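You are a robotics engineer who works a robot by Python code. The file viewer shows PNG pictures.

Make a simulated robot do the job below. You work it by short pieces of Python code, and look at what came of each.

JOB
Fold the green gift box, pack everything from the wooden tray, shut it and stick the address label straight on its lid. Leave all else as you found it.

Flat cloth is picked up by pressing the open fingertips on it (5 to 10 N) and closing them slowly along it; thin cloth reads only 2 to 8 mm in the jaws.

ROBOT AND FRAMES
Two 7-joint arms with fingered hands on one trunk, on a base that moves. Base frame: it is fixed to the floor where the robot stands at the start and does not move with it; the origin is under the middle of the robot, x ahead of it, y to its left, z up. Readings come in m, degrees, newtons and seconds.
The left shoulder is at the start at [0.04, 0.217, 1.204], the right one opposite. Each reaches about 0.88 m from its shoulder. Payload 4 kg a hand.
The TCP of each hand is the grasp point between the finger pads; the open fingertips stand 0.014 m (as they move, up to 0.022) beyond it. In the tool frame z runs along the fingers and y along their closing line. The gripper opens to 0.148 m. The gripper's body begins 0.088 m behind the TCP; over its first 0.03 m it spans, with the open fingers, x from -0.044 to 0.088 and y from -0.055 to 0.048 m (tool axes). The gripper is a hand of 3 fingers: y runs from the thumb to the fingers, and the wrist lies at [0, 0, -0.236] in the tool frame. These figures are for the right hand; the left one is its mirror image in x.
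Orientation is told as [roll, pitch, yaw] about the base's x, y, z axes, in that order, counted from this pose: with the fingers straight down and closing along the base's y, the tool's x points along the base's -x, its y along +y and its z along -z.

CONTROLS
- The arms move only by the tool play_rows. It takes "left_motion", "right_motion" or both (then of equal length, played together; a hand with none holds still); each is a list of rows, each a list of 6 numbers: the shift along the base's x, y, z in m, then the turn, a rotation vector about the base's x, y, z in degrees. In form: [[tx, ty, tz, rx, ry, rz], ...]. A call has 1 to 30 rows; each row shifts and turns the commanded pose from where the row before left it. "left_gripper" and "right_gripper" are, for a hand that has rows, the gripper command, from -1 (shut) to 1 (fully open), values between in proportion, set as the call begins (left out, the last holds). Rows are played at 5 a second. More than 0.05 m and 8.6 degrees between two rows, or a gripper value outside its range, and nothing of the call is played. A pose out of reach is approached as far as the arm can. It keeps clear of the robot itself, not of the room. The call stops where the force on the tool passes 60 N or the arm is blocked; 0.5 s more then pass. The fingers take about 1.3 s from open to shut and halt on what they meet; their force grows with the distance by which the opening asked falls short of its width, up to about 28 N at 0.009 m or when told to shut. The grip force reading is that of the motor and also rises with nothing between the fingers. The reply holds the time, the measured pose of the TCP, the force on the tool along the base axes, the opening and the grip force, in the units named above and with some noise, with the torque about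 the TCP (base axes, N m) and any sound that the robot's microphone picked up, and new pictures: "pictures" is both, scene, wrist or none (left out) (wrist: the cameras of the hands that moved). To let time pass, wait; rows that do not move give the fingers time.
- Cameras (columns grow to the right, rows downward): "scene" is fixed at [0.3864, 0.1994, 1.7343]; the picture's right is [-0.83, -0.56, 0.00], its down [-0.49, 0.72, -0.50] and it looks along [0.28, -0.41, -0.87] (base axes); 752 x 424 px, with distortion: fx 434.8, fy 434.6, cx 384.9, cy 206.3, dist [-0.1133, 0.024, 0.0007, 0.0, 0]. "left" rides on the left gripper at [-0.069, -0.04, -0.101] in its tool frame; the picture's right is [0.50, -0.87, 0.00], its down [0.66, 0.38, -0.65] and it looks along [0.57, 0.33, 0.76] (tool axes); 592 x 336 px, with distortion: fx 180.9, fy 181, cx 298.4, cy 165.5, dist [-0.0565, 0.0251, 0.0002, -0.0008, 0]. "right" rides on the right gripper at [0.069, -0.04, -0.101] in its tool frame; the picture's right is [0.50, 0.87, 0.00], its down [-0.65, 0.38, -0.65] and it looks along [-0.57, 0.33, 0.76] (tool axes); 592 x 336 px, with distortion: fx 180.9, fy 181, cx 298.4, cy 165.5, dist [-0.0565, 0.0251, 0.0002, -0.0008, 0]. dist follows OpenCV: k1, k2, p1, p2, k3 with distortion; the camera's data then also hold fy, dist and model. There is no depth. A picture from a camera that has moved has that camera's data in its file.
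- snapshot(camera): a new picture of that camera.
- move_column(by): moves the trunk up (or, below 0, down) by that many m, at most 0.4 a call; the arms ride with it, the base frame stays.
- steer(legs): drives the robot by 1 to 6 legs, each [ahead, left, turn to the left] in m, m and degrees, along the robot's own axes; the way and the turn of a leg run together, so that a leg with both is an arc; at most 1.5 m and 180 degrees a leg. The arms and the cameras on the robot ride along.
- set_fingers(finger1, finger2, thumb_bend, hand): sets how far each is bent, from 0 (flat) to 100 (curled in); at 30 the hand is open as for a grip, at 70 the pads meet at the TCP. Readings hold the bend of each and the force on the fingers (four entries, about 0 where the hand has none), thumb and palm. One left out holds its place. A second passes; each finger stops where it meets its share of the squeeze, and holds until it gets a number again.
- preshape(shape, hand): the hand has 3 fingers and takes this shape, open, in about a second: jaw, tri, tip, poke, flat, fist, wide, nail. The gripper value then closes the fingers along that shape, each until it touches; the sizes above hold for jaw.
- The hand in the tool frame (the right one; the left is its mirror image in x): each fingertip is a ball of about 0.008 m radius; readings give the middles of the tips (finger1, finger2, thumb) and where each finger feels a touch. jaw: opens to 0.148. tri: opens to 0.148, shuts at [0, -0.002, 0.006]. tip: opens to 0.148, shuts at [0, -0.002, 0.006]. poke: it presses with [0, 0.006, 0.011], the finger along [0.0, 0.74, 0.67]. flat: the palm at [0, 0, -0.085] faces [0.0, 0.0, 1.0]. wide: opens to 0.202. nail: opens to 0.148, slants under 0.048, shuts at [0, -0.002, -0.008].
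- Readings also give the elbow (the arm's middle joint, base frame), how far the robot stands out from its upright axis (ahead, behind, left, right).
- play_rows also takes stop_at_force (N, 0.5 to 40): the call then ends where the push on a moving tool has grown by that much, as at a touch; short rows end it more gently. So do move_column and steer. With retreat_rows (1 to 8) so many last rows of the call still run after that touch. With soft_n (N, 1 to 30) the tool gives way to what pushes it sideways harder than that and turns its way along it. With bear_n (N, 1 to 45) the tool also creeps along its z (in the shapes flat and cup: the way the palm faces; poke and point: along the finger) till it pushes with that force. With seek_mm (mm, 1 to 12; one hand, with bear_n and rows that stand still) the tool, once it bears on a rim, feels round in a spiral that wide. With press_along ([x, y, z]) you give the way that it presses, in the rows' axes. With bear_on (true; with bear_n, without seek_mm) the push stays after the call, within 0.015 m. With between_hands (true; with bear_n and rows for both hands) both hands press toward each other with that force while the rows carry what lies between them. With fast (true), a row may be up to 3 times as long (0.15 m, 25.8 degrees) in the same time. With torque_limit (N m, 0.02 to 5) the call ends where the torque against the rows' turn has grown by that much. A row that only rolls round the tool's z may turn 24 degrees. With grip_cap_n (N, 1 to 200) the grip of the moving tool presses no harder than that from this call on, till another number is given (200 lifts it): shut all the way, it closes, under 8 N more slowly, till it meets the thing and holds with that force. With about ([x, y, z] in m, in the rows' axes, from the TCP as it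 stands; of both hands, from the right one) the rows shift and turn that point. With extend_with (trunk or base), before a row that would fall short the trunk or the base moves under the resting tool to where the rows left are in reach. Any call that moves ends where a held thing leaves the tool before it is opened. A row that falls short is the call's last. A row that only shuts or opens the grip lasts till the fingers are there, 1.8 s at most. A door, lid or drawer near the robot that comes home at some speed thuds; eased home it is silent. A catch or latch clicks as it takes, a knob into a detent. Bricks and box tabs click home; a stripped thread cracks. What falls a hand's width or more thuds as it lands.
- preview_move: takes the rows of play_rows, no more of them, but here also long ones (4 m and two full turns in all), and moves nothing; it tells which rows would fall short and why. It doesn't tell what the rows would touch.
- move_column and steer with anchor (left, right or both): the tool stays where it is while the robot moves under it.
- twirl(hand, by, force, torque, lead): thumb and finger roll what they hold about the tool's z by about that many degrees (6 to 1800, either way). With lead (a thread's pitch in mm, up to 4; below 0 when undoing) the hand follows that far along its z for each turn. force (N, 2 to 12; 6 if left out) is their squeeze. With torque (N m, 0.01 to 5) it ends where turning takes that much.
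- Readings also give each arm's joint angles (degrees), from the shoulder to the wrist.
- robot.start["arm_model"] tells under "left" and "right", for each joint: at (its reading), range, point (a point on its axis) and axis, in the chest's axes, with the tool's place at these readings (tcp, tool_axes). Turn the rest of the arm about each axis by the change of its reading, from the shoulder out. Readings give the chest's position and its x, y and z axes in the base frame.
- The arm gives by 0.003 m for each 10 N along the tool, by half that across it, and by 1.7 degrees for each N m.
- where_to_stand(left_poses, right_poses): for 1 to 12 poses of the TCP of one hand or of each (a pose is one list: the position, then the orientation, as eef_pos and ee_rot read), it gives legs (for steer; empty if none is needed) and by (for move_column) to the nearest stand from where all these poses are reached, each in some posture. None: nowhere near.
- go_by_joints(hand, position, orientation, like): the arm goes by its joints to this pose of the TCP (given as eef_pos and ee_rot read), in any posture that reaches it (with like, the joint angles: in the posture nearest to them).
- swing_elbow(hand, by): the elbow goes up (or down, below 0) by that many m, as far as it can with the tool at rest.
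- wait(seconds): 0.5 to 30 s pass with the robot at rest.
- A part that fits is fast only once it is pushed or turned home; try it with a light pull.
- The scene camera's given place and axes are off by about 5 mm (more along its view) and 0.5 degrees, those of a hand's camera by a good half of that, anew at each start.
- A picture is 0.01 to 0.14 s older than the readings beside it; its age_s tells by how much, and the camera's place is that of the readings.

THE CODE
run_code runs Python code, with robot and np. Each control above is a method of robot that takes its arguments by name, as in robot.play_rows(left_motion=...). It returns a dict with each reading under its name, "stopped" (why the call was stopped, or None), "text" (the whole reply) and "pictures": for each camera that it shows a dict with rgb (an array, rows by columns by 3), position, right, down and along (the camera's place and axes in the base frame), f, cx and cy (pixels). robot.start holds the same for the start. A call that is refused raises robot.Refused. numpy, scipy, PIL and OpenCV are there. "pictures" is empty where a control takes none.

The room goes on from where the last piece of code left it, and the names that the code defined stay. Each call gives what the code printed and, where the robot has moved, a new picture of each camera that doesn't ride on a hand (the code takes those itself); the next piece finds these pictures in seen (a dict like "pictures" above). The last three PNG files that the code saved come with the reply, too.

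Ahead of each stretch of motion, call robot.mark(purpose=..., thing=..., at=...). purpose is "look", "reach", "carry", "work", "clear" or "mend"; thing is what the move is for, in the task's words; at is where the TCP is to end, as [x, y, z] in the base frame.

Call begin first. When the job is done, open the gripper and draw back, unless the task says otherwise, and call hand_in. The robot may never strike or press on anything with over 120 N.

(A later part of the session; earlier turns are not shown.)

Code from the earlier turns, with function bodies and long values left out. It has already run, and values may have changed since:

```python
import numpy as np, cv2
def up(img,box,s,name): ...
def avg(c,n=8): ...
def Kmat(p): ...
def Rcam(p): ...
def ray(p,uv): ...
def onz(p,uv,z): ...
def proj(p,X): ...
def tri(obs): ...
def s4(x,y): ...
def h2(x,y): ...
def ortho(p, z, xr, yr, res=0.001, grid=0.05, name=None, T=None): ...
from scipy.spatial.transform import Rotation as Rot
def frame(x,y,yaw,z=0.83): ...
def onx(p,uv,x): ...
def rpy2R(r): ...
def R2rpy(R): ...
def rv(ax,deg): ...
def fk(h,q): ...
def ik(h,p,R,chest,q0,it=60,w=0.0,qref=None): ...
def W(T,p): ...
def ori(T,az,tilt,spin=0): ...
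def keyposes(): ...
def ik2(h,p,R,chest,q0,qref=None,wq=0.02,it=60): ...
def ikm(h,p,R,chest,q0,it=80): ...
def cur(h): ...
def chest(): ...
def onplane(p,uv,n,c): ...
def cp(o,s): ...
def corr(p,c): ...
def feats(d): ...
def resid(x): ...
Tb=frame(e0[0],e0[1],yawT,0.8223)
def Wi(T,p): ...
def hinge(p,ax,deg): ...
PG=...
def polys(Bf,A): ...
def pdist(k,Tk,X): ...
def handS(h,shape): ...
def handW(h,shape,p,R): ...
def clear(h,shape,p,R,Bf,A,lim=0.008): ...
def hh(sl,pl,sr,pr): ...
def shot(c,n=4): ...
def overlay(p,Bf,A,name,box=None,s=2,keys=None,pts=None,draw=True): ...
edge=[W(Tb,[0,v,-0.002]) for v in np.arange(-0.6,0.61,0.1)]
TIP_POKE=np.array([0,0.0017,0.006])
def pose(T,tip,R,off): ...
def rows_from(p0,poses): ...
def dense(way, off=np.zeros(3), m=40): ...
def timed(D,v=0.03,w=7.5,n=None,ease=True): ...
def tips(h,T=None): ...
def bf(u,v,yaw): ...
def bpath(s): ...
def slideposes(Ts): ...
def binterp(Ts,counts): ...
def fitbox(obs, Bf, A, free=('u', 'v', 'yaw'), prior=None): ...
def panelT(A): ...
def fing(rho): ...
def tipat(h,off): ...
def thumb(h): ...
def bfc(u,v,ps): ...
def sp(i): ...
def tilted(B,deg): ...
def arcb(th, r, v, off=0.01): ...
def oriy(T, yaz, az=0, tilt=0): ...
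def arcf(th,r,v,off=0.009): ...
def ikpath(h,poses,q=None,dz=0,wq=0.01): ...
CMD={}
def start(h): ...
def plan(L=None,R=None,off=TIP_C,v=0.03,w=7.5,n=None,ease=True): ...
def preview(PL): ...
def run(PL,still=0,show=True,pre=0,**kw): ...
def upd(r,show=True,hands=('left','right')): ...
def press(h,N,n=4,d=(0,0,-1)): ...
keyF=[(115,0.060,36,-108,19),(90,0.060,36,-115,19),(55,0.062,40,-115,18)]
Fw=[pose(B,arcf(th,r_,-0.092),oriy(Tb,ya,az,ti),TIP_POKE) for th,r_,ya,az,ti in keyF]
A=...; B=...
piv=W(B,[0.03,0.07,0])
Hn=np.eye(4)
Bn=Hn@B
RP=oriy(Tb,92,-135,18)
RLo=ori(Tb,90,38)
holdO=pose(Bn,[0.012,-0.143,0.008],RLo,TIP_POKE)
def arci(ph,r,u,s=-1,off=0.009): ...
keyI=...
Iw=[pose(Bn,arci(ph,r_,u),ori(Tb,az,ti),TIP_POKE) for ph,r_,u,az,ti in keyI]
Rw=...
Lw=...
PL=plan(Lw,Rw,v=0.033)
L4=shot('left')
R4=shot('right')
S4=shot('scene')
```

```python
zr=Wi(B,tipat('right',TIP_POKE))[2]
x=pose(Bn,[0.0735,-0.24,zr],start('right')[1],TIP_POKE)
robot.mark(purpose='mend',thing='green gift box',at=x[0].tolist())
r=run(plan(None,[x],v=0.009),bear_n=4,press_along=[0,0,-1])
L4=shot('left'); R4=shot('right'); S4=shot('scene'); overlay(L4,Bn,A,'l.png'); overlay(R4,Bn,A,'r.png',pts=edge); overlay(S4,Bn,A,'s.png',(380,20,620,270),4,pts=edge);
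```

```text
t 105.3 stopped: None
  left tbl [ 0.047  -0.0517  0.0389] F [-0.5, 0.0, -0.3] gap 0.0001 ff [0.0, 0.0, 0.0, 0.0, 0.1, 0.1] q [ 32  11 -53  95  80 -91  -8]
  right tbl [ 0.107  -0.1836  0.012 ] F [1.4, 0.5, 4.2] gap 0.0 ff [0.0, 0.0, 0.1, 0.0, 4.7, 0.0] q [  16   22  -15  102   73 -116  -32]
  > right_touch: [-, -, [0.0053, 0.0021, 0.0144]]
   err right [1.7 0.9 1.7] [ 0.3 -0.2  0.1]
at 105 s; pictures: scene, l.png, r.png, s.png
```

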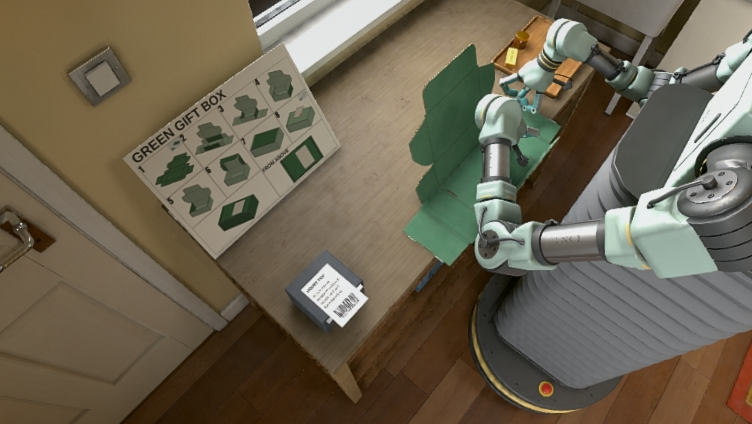

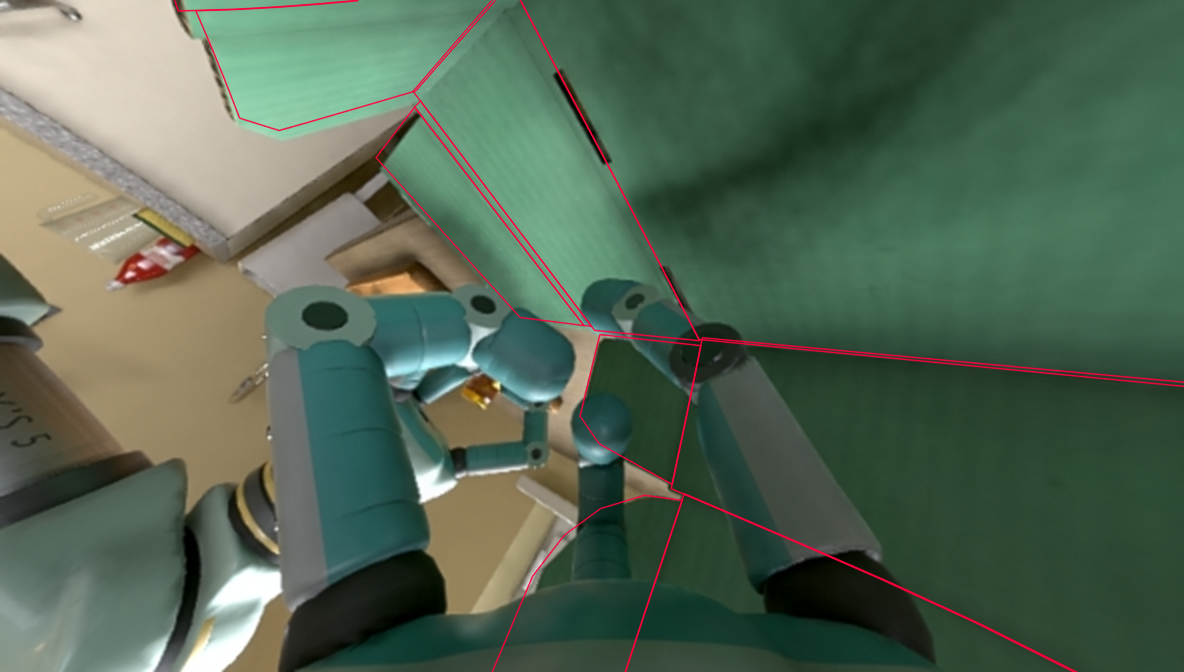

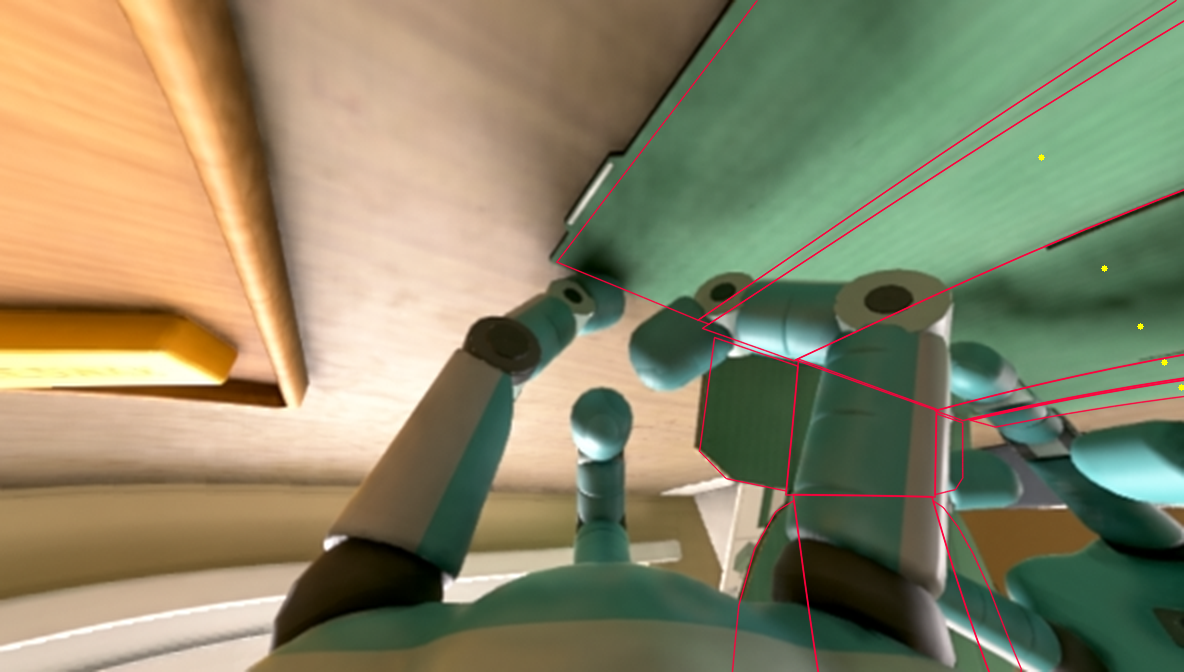

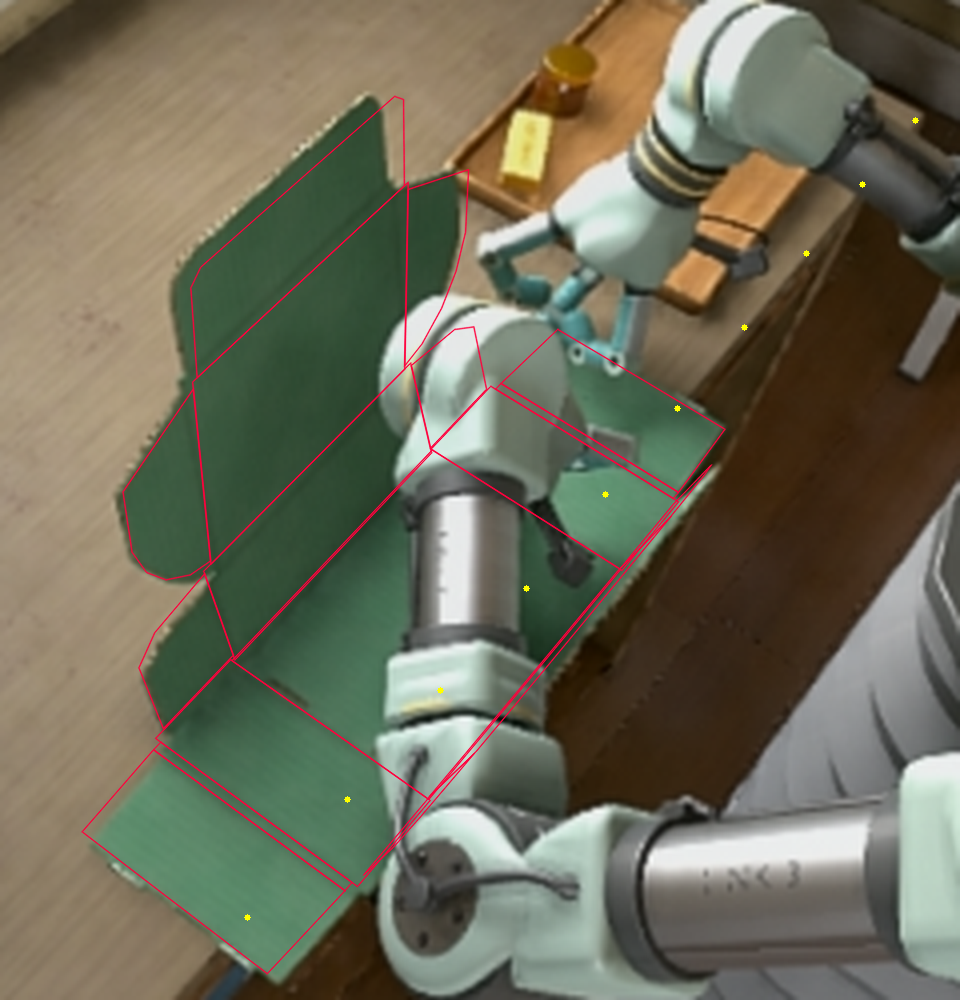

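```python
c=cp((380,20),4)
B,A=fitbox([(L4,h2(582,117),'base',(-.039,-.1055)),(L4,h2(380,165),'iR',(-.068,-.262)),(R4,h2(555,261),'iR',(.068,-.262)),(L4,h2(280,138),'feR',(-.129,-.178)),(L4,h2(233,122),'feR',(-.14,-.158)),(R4,h2(697,448),'beR',(.129,-.178)),(R4,h2(787,500),'back',(.147,-.104)),(L4,h2(680,496),'back',(.147,-.104)),
(S4,c(92,843),'iL',(.068,.262)),(S4,c(277,983),'iL',(-.068,.262)),(S4,c(290,693),'base',(.039,.1055)),(S4,c(120,497),'wL',(.262,.165)),(S4,c(368,96),'tuck',(.354,-.092))],Bn,A,('u','v','yaw','back','front','lid'))
print(Wi(Tb,W(B,[-.068,-.262,0])))
holdO=pose(B,[0.012,-0.143,0.0105],RLo,TIP_POKE)
RI=ori(Tb,-90,52)
Rw=[(cur('right')[0]+[0,0,0.014],start('right')[1]),pose(B,[0.02,-0.272,0.03],ori(Tb,-95,36),TIP_POKE),pose(B,[-0.05,-0.285,0.008],RI,TIP_POKE),pose(B,[-0.054,-0.277,-0.012],RI,TIP_POKE),pose(B,[-0.054,-0.250,-0.014],RI,TIP_POKE)]
PL=plan([pose(B,[0.012,-0.14,0.022],RLo,TIP_POKE),holdO],Rw,v=0.026); preview(PL)
for h in PL:
    for i,x in enumerate(PL[h]): 
        c=clear(h,'poke',*x,B,A,0.006)
        if c: print(h,i,c)
robot.mark(purpose='reach',thing='green gift box',at=Rw[-1][0].tolist())
r=run(PL)
press('left',16,5)
print(tips('left',B),tips('right',B))
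L4=shot('left'); R4=shot('right'); overlay(L4,B,A,'l.png'); overlay(R4,B,A,'r.png',pts=edge);
```

```text
{'u': (0.0327, 0.0005), 'v': (0.0575, 0.0004), 'yaw': (0.8, 0.1), 'back': (63.5, 0.7), 'front': (77.8, 0.8), 'lid': (10.8, 1.1)} res [ 2.5  1.7  0.1 -0.6 -2.1 -2.4  0.8 -0.3  1.3  1.  -1.4 -0.8  2.4  2.6
  1.5  1.3  0.2 -1.   1.8 -1.8 -0.7 -0.7 -1.9 -0.5 -0.3 -2.2]
[-0.03168131 -0.20536463  0.        ]
every row is in reach
left 9 [(4, 'oR', 'thtip'), (5, 'oR', 'th3')]
left 10 [(2, 'oR', 'thtip'), (3, 'oR', 'th3'), (5, 'table', 'thtip')]
right 9 [(4, 'iR', 'thtip'), (5, 'iR', 'th3')]
right 10 [(4, 'iR', 'th3'), (4, 'iR', 'thtip')]
t 108.2 stopped: None
  left tbl [ 0.0474 -0.0794  0.0136] F [-0.2, -0.1, -0.7] gap 0.0001 ff [0.0, 0.0, 0.0, 0.1, 0.0, 0.1] q [ 29   7 -51  89  75 -85 -15]
  right tbl [-0.0196 -0.2012 -0.015 ] F [-0.2, -0.9, 0.4] gap 0.0 ff [0.1, 0.1, 0.0, 0.0, 0.0, 0.0] q [   0   27    5   88  117 -115  -55]
   err left [ 0.7  0.9 -0.6] [-0.  -0.2  0.1]
   err right [-1.8 -2.2 -3.4] [ 0.4 -0.2 -0.2]
t 109.9 stopped: None
  left tbl [ 0.0481 -0.0795  0.0076] F [-1.9, 4.3, 16.3] gap 0.0001 ff [0.0, 0.0, 0.1, 0.1, 16.0, 0.0] q [ 29   7 -51  87  75 -84 -17]
  > left_mean force: [-0.71, 4.0, 10.53]
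  > left_touch: [-, -, [0.0001, -0.0165, -0.0048]]
  > right_mean force: [-0.2, -0.13, -0.01]
[[-0.0021 -0.1246  0.0395]
 [ 0.0293 -0.1246  0.0384]
 [ 0.013  -0.1445  0.0071]] [[-0.0728 -0.2757  0.0135]
 [-0.0386 -0.2752  0.014 ]
 [-0.0559 -0.2498 -0.0168]]
at 110 s; pictures: scene, l.png, r.png
```

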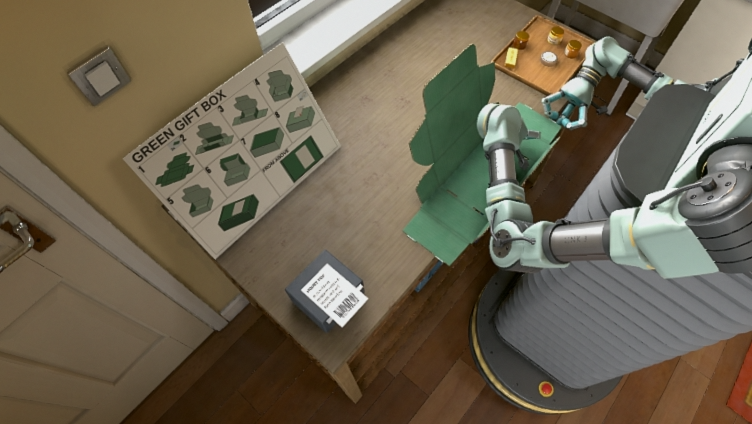

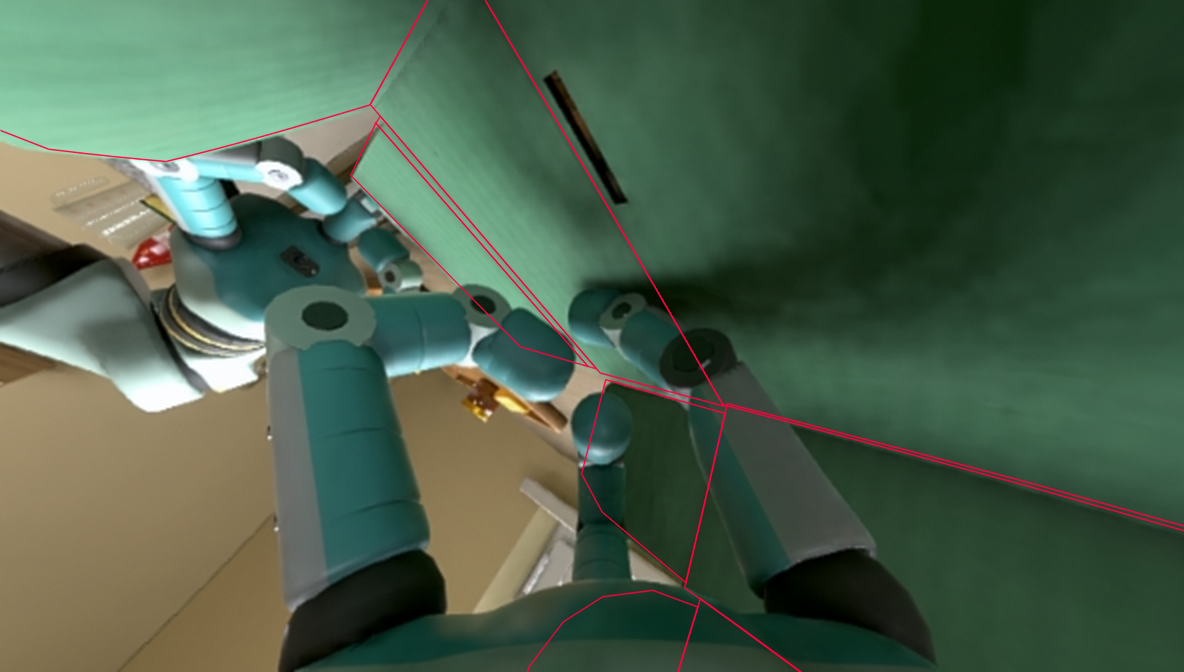

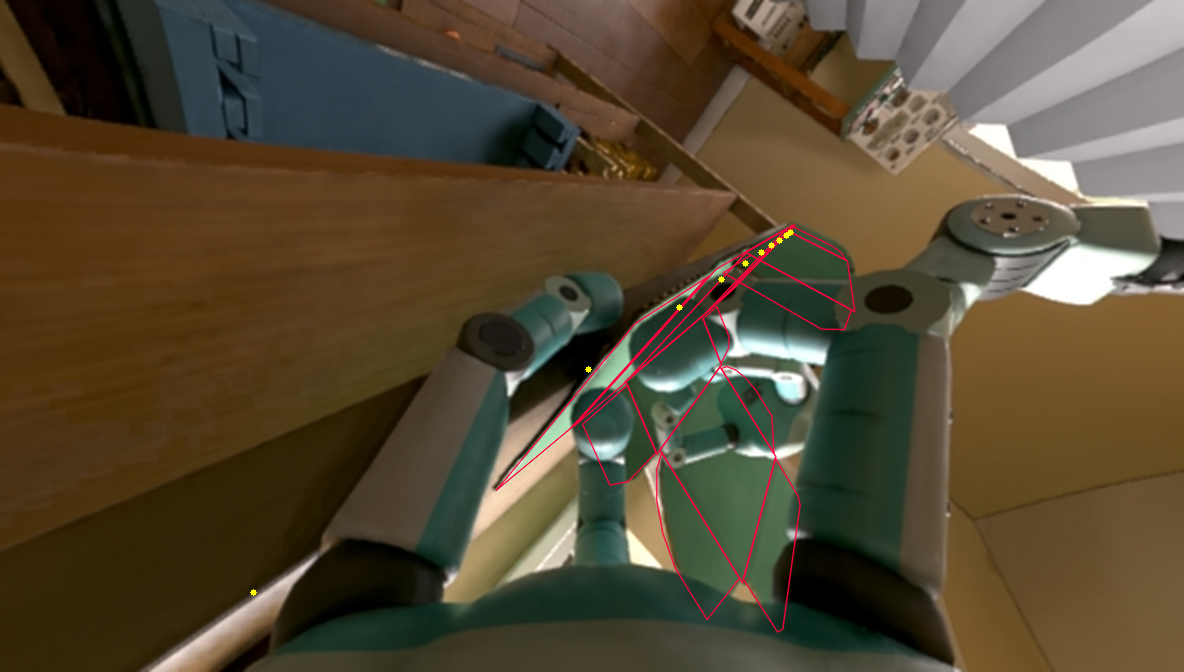

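```python
keyI=[(0,0.062,-0.053,-90,54),(25,0.061,-0.052,-90,58),(50,0.060,-0.048,-90,60),(72,0.060,-0.043,-90,57)]
Iw=[pose(B,arci(ph,r_,u),ori(Tb,az,ti),TIP_POKE) for ph,r_,u,az,ti in keyI]
robot.mark(purpose='work',thing='green gift box',at=pose(B,arci(120,0.06,-0.03),ori(Tb,-90,45),TIP_POKE)[0].tolist())
r=run(plan(None,Iw,v=0.012),still=1)
A['iR']=68
L4=shot('left'); R4=shot('right'); overlay(L4,B,A,'l.png'); overlay(R4,B,A,'r.png');
```

```text
t 112.6 stopped: None
  left tbl [ 0.0488 -0.0813  0.0111] F [-1.8, 3.1, 20.7] gap 0.0001 ff [0.0, 0.1, 0.0, 0.1, 21.1, 0.0] q [ 29   7 -51  87  75 -83 -17]
  right tbl [-0.0093 -0.1666  0.0546] F [-1.2, -1.3, -0.4] gap 0.0 ff [0.0, 0.0, 0.0, 0.0, 1.9, 0.0] q [   2   30    2   98  124 -114  -43]
  > left_touch: [-, -, [-0.0008, -0.0035, 0.0107]]
  > right_touch: [-, -, [-0.001, 0.0072, 0.0089]]
   err right [-2.  -2.5 -1.5] [-0.2 -0.1  0.2]
at 113 s; pictures: scene, l.png, r.png
```

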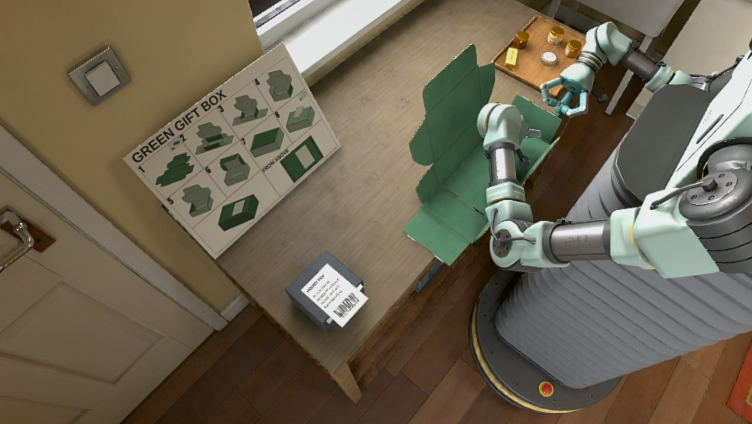

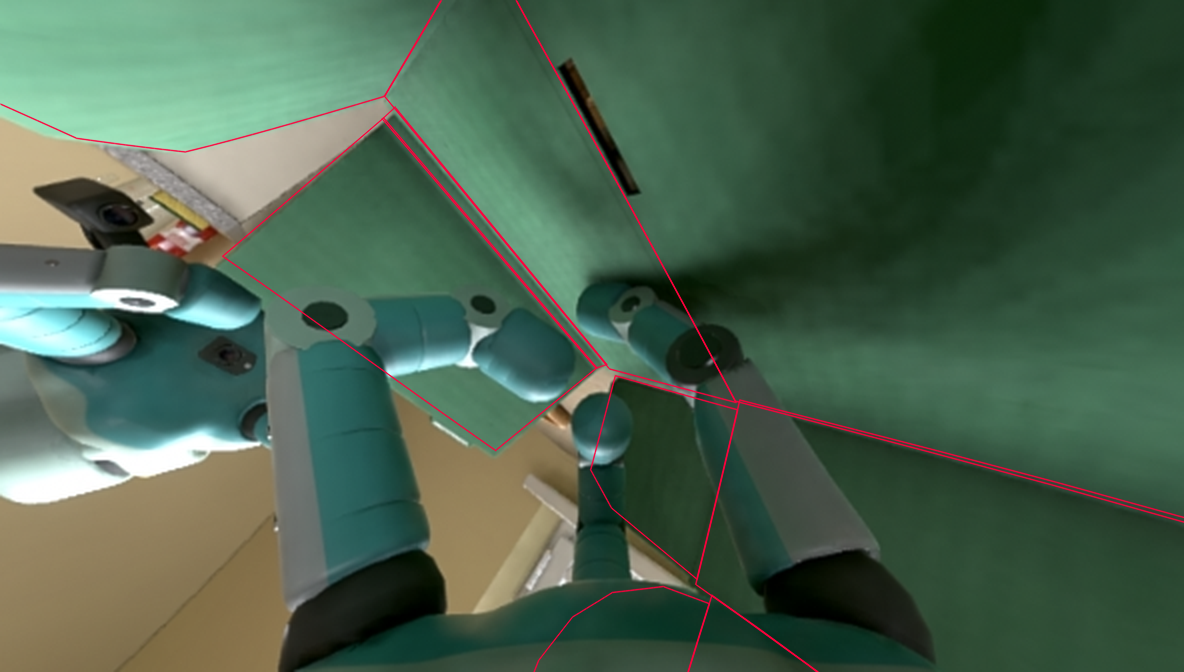

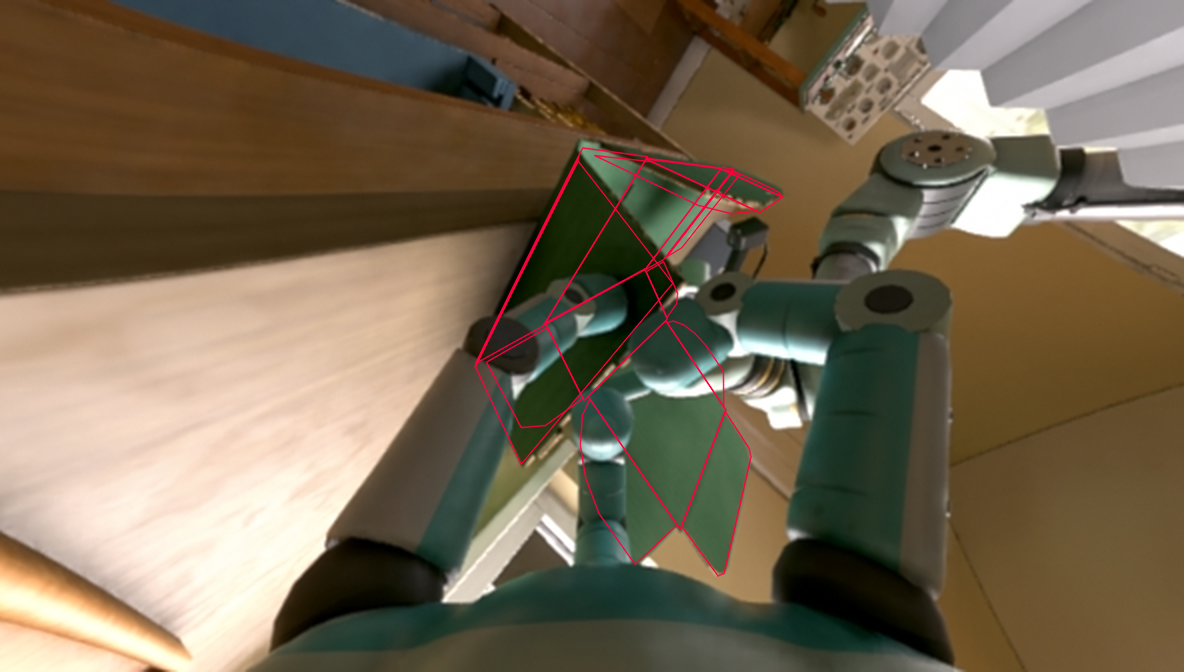

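```python
keyI=[(95,0.060,-0.038,-90,52),(120,0.060,-0.032,-90,46)]
Iw=[pose(B,arci(ph,r_,u),ori(Tb,az,ti),TIP_POKE) for ph,r_,u,az,ti in keyI]
r=run(plan(None,Iw,v=0.014),still=2)
L4=shot('left'); overlay(L4,B,dict(A,iR=117),'l.png')
Iw=[pose(B,arci(85,0.062,-0.03),ori(Tb,-90,48),TIP_POKE),pose(B,arci(48,0.066,-0.025),ori(Tb,-90,50),TIP_POKE)]
robot.mark(purpose='clear',thing='green gift box',at=Iw[-1][0].tolist())
r=run(plan(None,Iw,v=0.02))
A['iR']=58
L4=shot('left'); R4=shot('right'); overlay(L4,B,A,'s.png'); overlay(R4,B,A,'r.png');
```

```text
t 114.2 stopped: None
  left tbl [ 0.0477 -0.082   0.0113] F [-2.9, 1.2, 21.6] gap 0.0001 ff [0.0, 0.0, 0.1, 0.0, 22.5, 0.1] q [ 29   7 -51  87  75 -83 -18]
  right tbl [ 0.0033 -0.1129  0.0623] F [-1.3, -1.3, 1.0] gap 0.0 ff [0.1, 0.1, 0.0, 0.0, 1.5, 0.0] q [   7   27   -8  108  110 -113  -28]
  > left_mean force: [-2.2, 1.7, 22.63]
  > left_touch: [-, -, [-0.0008, -0.0048, 0.0115]]
  > right_mean force: [-0.61, -1.64, 0.48]
  > right_touch: [-, -, [0.0032, 0.0013, 0.015]]
   err right [0.3 1.3 3. ] [-0.1  0.  -0.1]
t 116.6 stopped: None
  left tbl [ 0.0478 -0.0821  0.0114] F [-3.2, 2.0, 21.7] gap 0.0001 ff [0.1, 0.1, 0.1, 0.0, 22.4, 0.0] q [ 29   7 -51  87  75 -83 -18]
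  right tbl [ 0.0125 -0.187   0.0425] F [-0.6, 0.1, -0.5] gap 0.0 ff [0.0, 0.0, 0.0, 0.0, 0.0, 0.0] q [   6   31   -1   95  120 -114  -42]
  > left_touch: [-, -, [-0.0013, -0.005, 0.011]]
   err right [ 1.5  0.3 -2.8] [0.3 0.2 0.1]
at 117 s; pictures: scene, l.png, s.png, r.png
```

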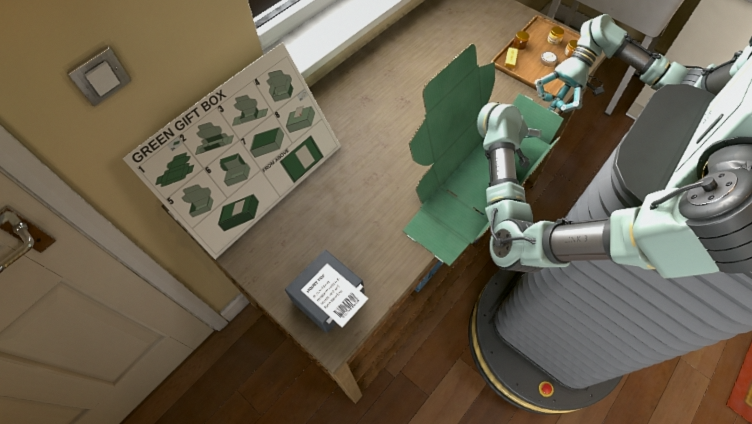

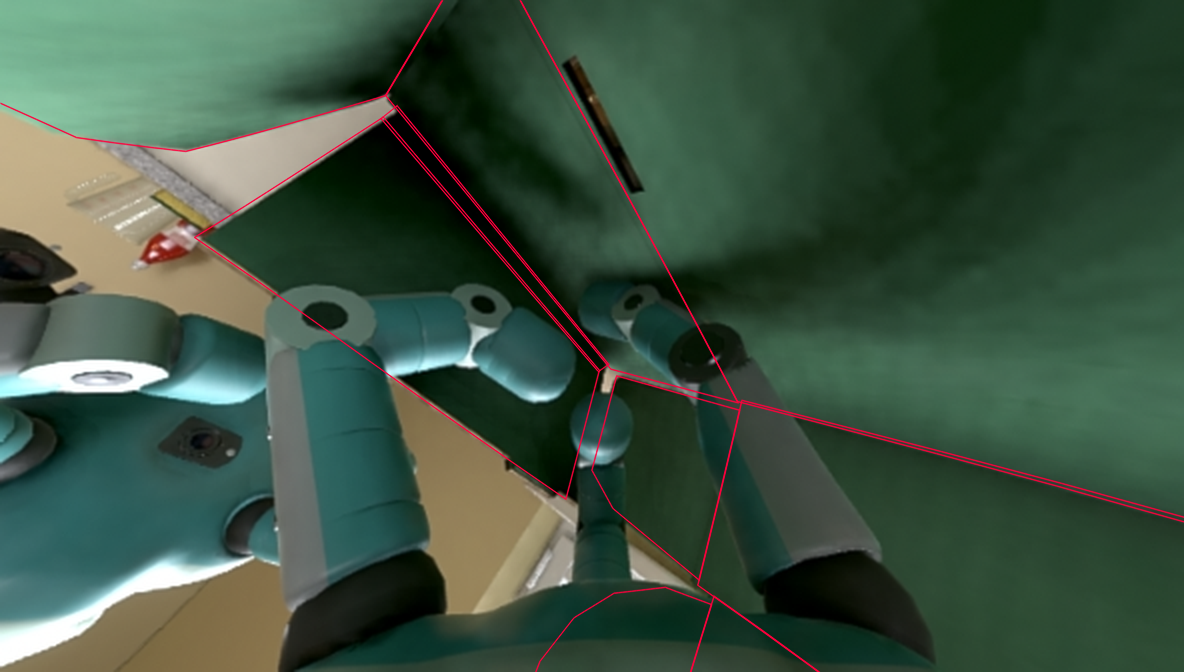

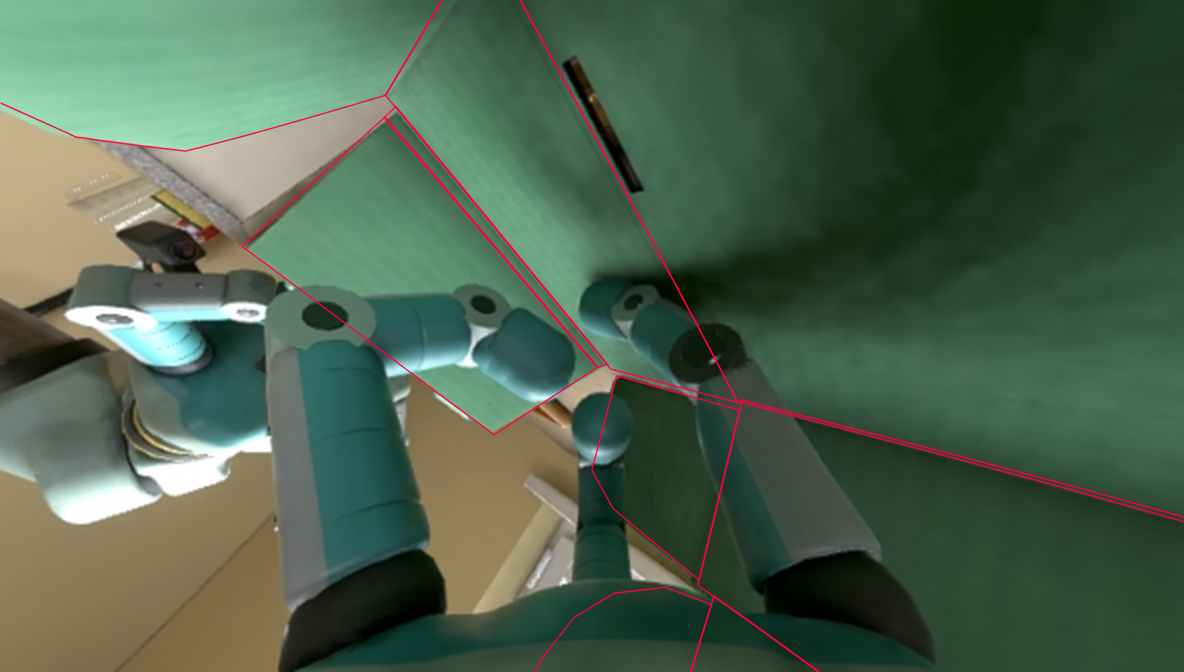

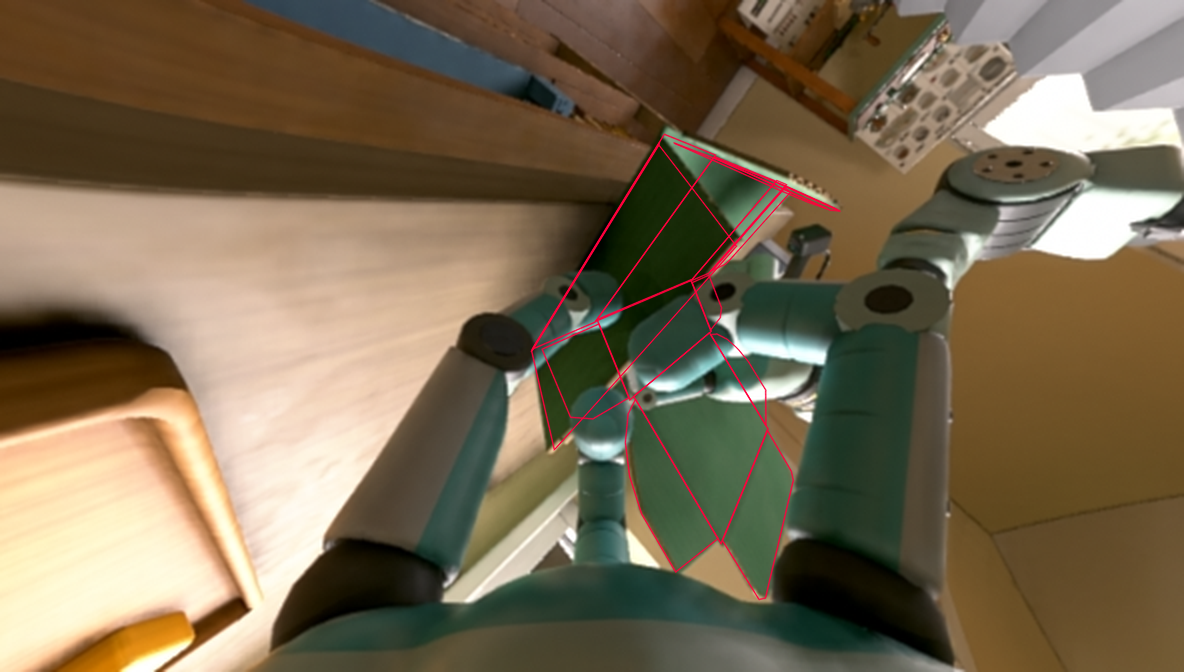

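```python
import itertools, functools
_hs={}
def handSc(h,shape):
    k=(h,shape if not isinstance(shape,list) else tuple(shape))
    if k not in _hs: _hs[k]=handS(h,shape)
    return _hs[k]
def clear_many(h,shape,Ps,Rs,Bf,A,ign=()):
    # min clearance for many poses; ign: (panel, group-prefix) pairs that may touch
    S,N=handSc(h,shape); X=(np.einsum('nij,sj->nsi',Rs,S[:,:3])+Ps[:,None]).reshape(-1,3); r=np.tile(S[:,3],len(Ps)); T=panelT(A); out=np.full(len(Ps),1.)
    for k in PG:
        d=(pdist(k,Bf@T[k],X)-r).reshape(len(Ps),-1)
        for (kk,g,bonus) in ign:
            if kk==k: d[:,[n.startswith(g) for n in N]]+=bonus
        out=np.minimum(out,d.min(1))
    Y=Wi(Tb,X); d=(np.hypot(np.maximum(-Y[:,0],0),np.maximum(Y[:,2]+0.002,0))-r).reshape(len(Ps),-1)
    for (kk,g,bonus) in ign:
        if kk=='table': d[:,[n.startswith(g) for n in N]]+=bonus
    return np.minimum(out,d.min(1))
def search(h,shape,off,keys,Bf,R0,cands,want=0.008,Rend=None,other=None):
    Rs=np.array([oriy(Tb,*c) for c in cands]); Q=Rot.from_matrix(Rs).as_quat(); D=np.degrees(2*np.arccos(np.clip(np.abs(Q@Q.T),0,1)))
    ang=lambda R:np.degrees(2*np.arccos(np.clip(np.abs(Q@Rot.from_matrix(R).as_quat()),0,1)))
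    cost=ang(R0)*1.0; back=[]; C=[]
    for j,(tip,Ak,ign) in enumerate(keys):
        Ps=W(Bf,tip)-Rs@off; c=clear_many(h,shape,Ps,Rs,Bf,Ak,ign)
        if other is not None:
            S,_=handSc(h,shape); X=np.einsum('nij,sj->nsi',Rs,S[:,:3])+Ps[:,None]; Y,ry,_=handW(*other)
            c=np.minimum(c,(np.linalg.norm(X[:,:,None]-Y[None,None],axis=3)-S[None,:,3,None]-ry).min((1,2))-0.008)
        C.append(c); pen=np.maximum(0,want-c)*1000*15
        if j==0: cost=cost+pen
        else:
            M=cost[:,None]+D+D**2/40; back.append(M.argmin(0)); cost=M.min(0)+pen
    if Rend is not None: cost=cost+ang(Rend)
    i=cost.argmin(); idx=[i]
    for b in back[::-1]: i=b[i]; idx.append(i)
    idx=idx[::-1]
    for j,i in enumerate(idx): print(np.round(keys[j][0],3),cands[i],round(C[j][i]*1000))
    return [pose(Bf,keys[j][0],Rs[i],off) for j,i in enumerate(idx)]
def onpanel(k,A,u,v,off=0.010): return W(panelT(A)[k],[u,v,-off])
A=dict(back=64,lid=11,wR=3,front=78,iR=58)
cL=[(ya,az,ti) for ya in range(240,331,10) for az in range(70,171,10) for ti in range(5,41,5)]
ign=[('base','th',1),('table','th',1)]
Aup=dict(A,back=88,front=90)
holdB=search('left','poke',TIP_POKE,[([0.0,0.05,0.008],Aup,ign)],B,cur('left')[1],cL,0.007)[0]
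print(clear('left','poke',*holdB,B,Aup,0.012))
cR=[(ya,az,ti) for ya in range(20,161,14) for az in range(-160,-29,13) for ti in range(8,81,8)]
oth=('left','poke',*holdB)
def earkeys(k,sg,s,angs,A,h=0.044,l=0.052):
    ig=[(k,'thtip',1),(k,'th3',0.008),(k,'th2',0.004)]
    return [(onpanel(k,dict(A,**{k:a}),sg*(0.074+h),s*(0.109+l)),dict(A,**{k:a}),ig) for a in angs]
kb=earkeys('beR',1,-1,[0,25,50,75,100,120,138],dict(A,back=68))
Eb=search('right','poke',TIP_POKE,kb,B,cur('right')[1],cR,0.008,other=oth)
print(ikpath('right',Eb))
kf=earkeys('feR',-1,-1,[0,25,50,75,100,120,138],dict(A,front=82,beR=68))
Ef=search('right','poke',TIP_POKE,kf,B,Eb[-1][1],cR,0.008,other=oth)
print(ikpath('right',Ef))
```

```text
[0.    0.05  0.008] (280, 100, 25) 9
[(0, 'base', 'thtip'), (2, 'base', 'th3'), (3, 'table', 'thtip'), (9, 'front', 'f12'), (10, 'back', 'f22'), (10, 'feL', 'cam'), (10, 'lid', 'f22'), (12, 'base', 'th2'), (12, 'front', 'cam')]
[ 0.099 -0.161  0.036] (104, -82, 48) 9
[ 0.078 -0.16   0.045] (104, -82, 48) 10
[ 0.059 -0.149  0.053] (104, -108, 40) 9
[ 0.046 -0.131  0.058] (104, -108, 40) 14
[ 0.041 -0.108  0.06 ] (104, -108, 40) 14
[ 0.044 -0.09   0.058] (104, -108, 40) 13
[ 0.052 -0.076  0.055] (104, -108, 40) 12
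[([34, 22, -22, 64, 114, -110, -59], 0.0, 0, [0.16, -0.28, 0.2]), ([31, 25, -22, 72, 115, -110, -54], 0.0, 0, [0.14, -0.28, 0.21]), ([18, 29, -23, 102, 90, -92, -49], 0.0, 0, [0.05, -0.24, 0.24]), ([17, 28, -24, 106, 88, -93, -45], 0.0, 0, [0.03, -0.22, 0.24]), ([17, 26, -25, 107, 86, -94, -42], 0.0, 0, [0.03, -0.2, 0.24]), ([18, 24, -26, 107, 84, -94, -40], 0.0, 0, [0.03, -0.18, 0.24]), ([19, 22, -27, 105, 82, -94, -40], 0.0, 0, [0.04, -0.17, 0.24])]
[-0.089 -0.161  0.041] (76, -82, 24) 8
[-0.066 -0.16   0.045] (76, -82, 24) 11
[-0.046 -0.149  0.047] (76, -82, 24) 12
[-0.032 -0.131  0.049] (76, -82, 24) 10
[-0.028 -0.108  0.05 ] (76, -82, 24) 9
[-0.031 -0.09   0.05 ] (76, -82, 24) 9
[-0.039 -0.076  0.048] (76, -82, 24) 9
[([7, 27, -19, 123, 102, -133, 15], 0.0, 0, [-0.04, -0.2, 0.26]), ([11, 25, -19, 119, 104, -134, 15], 0.0, 0, [-0.02, -0.2, 0.26]), ([14, 23, -20, 116, 104, -136, 16], 0.0, 0, [0.0, -0.19, 0.27]), ([16, 20, -22, 113, 103, -137, 17], 0.0, 0, [0.02, -0.17, 0.27]), ([18, 17, -24, 112, 102, -138, 19], 0.0, 0, [0.02, -0.15, 0.27]), ([18, 15, -25, 113, 100, -138, 20], 0.0, 0, [0.02, -0.13, 0.27]), ([17, 14, -27, 114, 99, -138, 22], 0.0, 0, [0.01, -0.12, 0.27])]
at 117 s; pictures: none, as the robot has not moved
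```

```python
def check(PL,Bf,A,lim=0.006,shapes=None):
    sh=shapes or {}
    for h in PL:
        for i,x in enumerate(PL[h]): 
            c=clear(h,sh.get(h,'poke'),*x,Bf,A,lim)
            if c: print(h,i,c)
    n=len(list(PL.values())[0]); g=lambda h,i:PL[h][i] if h in PL else cur(h)
    print('hands',min(hh(sh.get('left','poke'),g('left',i),sh.get('right','poke'),g('right',i)) for i in range(n)))
RLb=holdB[1]; Rb=oriy(Tb,102,-84,48)
Lw=[(cur('left')[0]+[0,0,0.014],RLo),pose(B,[0.005,-0.05,0.032],oriy(Tb,275,95,31),TIP_POKE),pose(B,[0.0,0.042,0.025],RLb,TIP_POKE),pose(B,[0.0,0.05,0.012],RLb,TIP_POKE)]
Rw=[pose(B,[0.03,-0.25,0.04],ori(Tb,-88,50),TIP_POKE),pose(B,[0.10,-0.225,0.04],Rb,TIP_POKE),pose(B,[0.113,-0.19,0.038],Rb,TIP_POKE),pose(B,[0.110,-0.161,0.036],Rb,TIP_POKE)]
CMD['left']=(cur('left')[0]+[0,0,-0.008],RLo)
PL=plan(Lw,Rw,v=0.026); preview(PL); check(PL,B,A)
robot.mark(purpose='reach',thing='green gift box',at=Rw[-1][0].tolist())
r=run(PL)
press('left',14,5)
print(tips('left',B),tips('right',B))
L4=shot('left'); R4=shot('right'); overlay(L4,B,A,'l.png'); overlay(R4,B,A,'r.png');
```

```text
every row is in reach
left 0 [(6, 'oR', 'thtip')]
left 9 [(4, 'base', 'thtip')]
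right 6 [(1, 'iR', 'f13'), (5, 'iR', 'f12')]
hands (88, 'f13', 'thtip')
t 119.8 stopped: None
  left tbl [0.0309 0.1149 0.0132] F [0.1, 0.4, -0.5] gap 0.0001 ff [0.1, 0.1, 0.0, 0.0, 0.0, 0.1] q [ 26  30 -48 109  80 -95   0]
  right tbl [ 0.1469 -0.1074  0.0378] F [0.6, -0.2, 0.0] gap 0.0 ff [0.0, 0.0, 0.0, 0.0, 0.0, 0.1] q [  32   18  -11   65  109 -118  -54]
   err left [-0.4  3.3 -3.5] [-0.3 -0.1  0. ]
   err right [ 1.2  0.1 -1. ] [ 0.1 -0.1 -0.3]
t 121.5 stopped: None
  left tbl [0.0311 0.1162 0.0067] F [-1.8, 4.0, 15.1] gap 0.0001 ff [0.0, 0.0, 0.1, 0.1, 15.0, 0.0] q [ 25  30 -48 108  79 -93  -2]
  > left_mean force: [-0.85, 3.39, 8.95]
  > left_touch: [-, -, [0.0002, 0.0017, 0.0097]]
  > right_mean force: [0.04, 0.18, -0.17]
[[-0.0173  0.0614  0.0405]
 [ 0.0136  0.0669  0.0396]
 [ 0.0008  0.0533  0.0058]] [[ 0.0952 -0.1874  0.0657]
 [ 0.1287 -0.1809  0.0688]
 [ 0.1116 -0.1617  0.0344]]
at 122 s; pictures: scene, l.png, r.png
```

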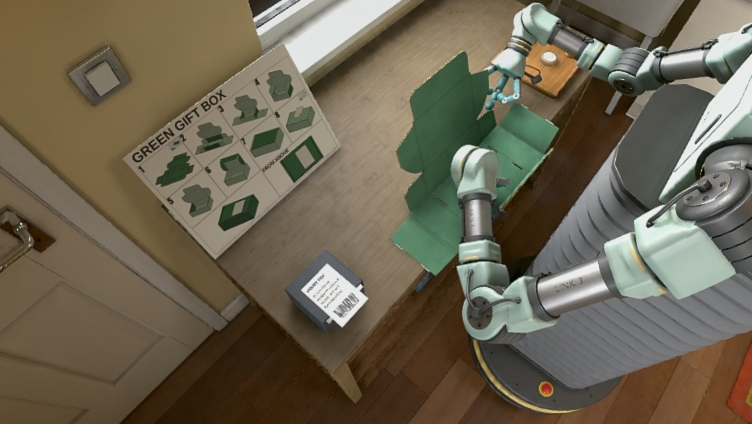

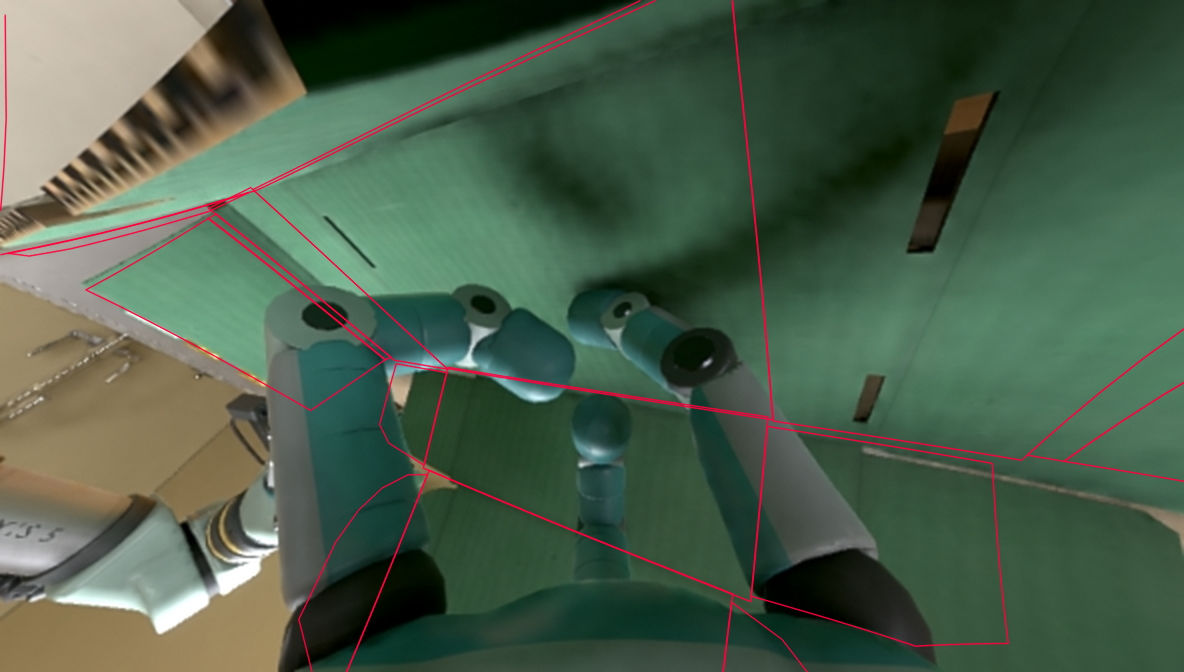

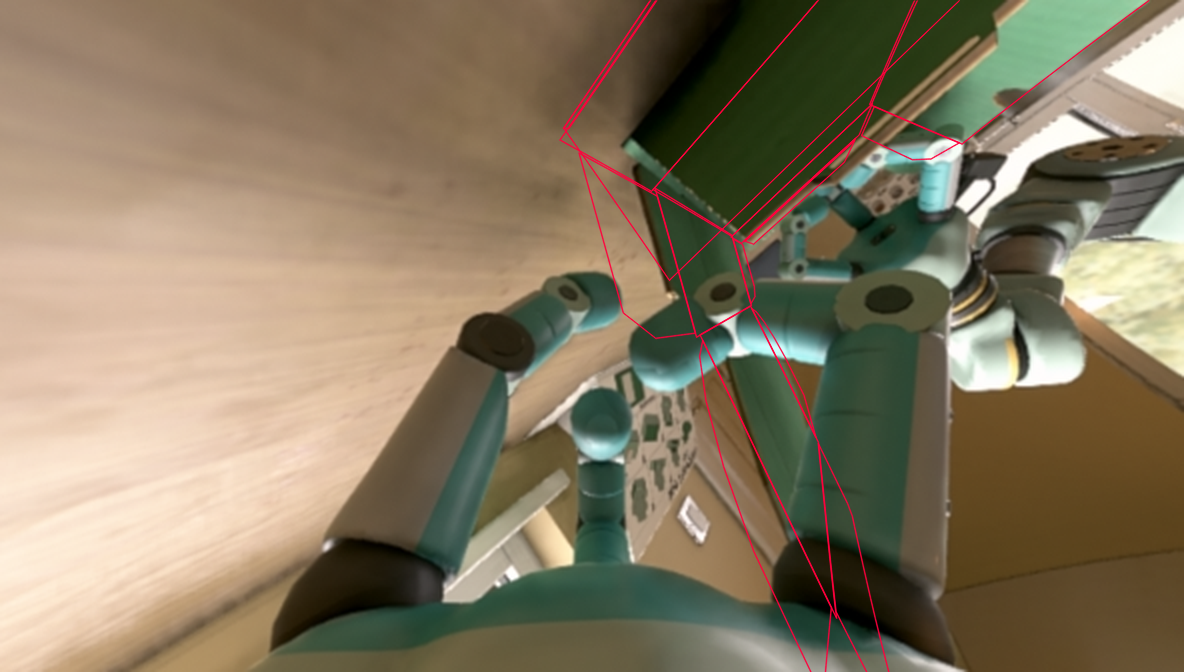

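```python
S4=shot('scene')
B,A=fitbox([(L4,h2(349,241),'base',(-.039,-.1055)),(L4,h2(950,172),'base',(-.039,.1055)),(L4,h2(868,398),'base',(.039,.1055)),(L4,h2(865,450),'base',(.076,.108)),(L4,h2(452,486),'back',(.147,-.104)),(R4,h2(622,146),'oR',(.075,-.185)),(R4,h2(748,240),'iR',(.068,-.264)),(L4,h2(84,284),'iR',(-.068,-.264)),(R4,h2(1010,98),'front',(-.143,0)),(R4,h2(672,296),'beR',(.129,-.178))],bf(0.033,0.095,0),A,('u','v','yaw','back','front','iR','oR'))
overlay(L4,B,A,'l.png'); overlay(R4,B,A,'r.png'); overlay(S4,B,A,'s.png',(370,20,620,280),4,pts=edge)
print(tips('left',B),tips('right',B))
```

```text
{'u': (0.0351, 0.0005), 'v': (0.0961, 0.0005), 'yaw': (-2.0, 0.2), 'back': (64.7, 0.8), 'front': (73.3, 1.4), 'iR': (60.8, 2.2), 'oR': (-2.5, 0.8)} res [ 2.9  0.8 -1.  -0.2  0.6  1.   2.9 -0.8  2.5  1.2 -0.6 -2.1 -1.4 -2.2
  2.6 -3.1  1.  -1.1  0.4  0.9]
[[-0.0212  0.0219  0.0405]
 [ 0.0094  0.0289  0.0396]
 [-0.0028  0.0147  0.0058]] [[ 0.1031 -0.2211  0.0657]
 [ 0.1362 -0.2131  0.0688]
 [ 0.1182 -0.1947  0.0344]]
at 122 s; pictures: l.png, r.png, s.png
```

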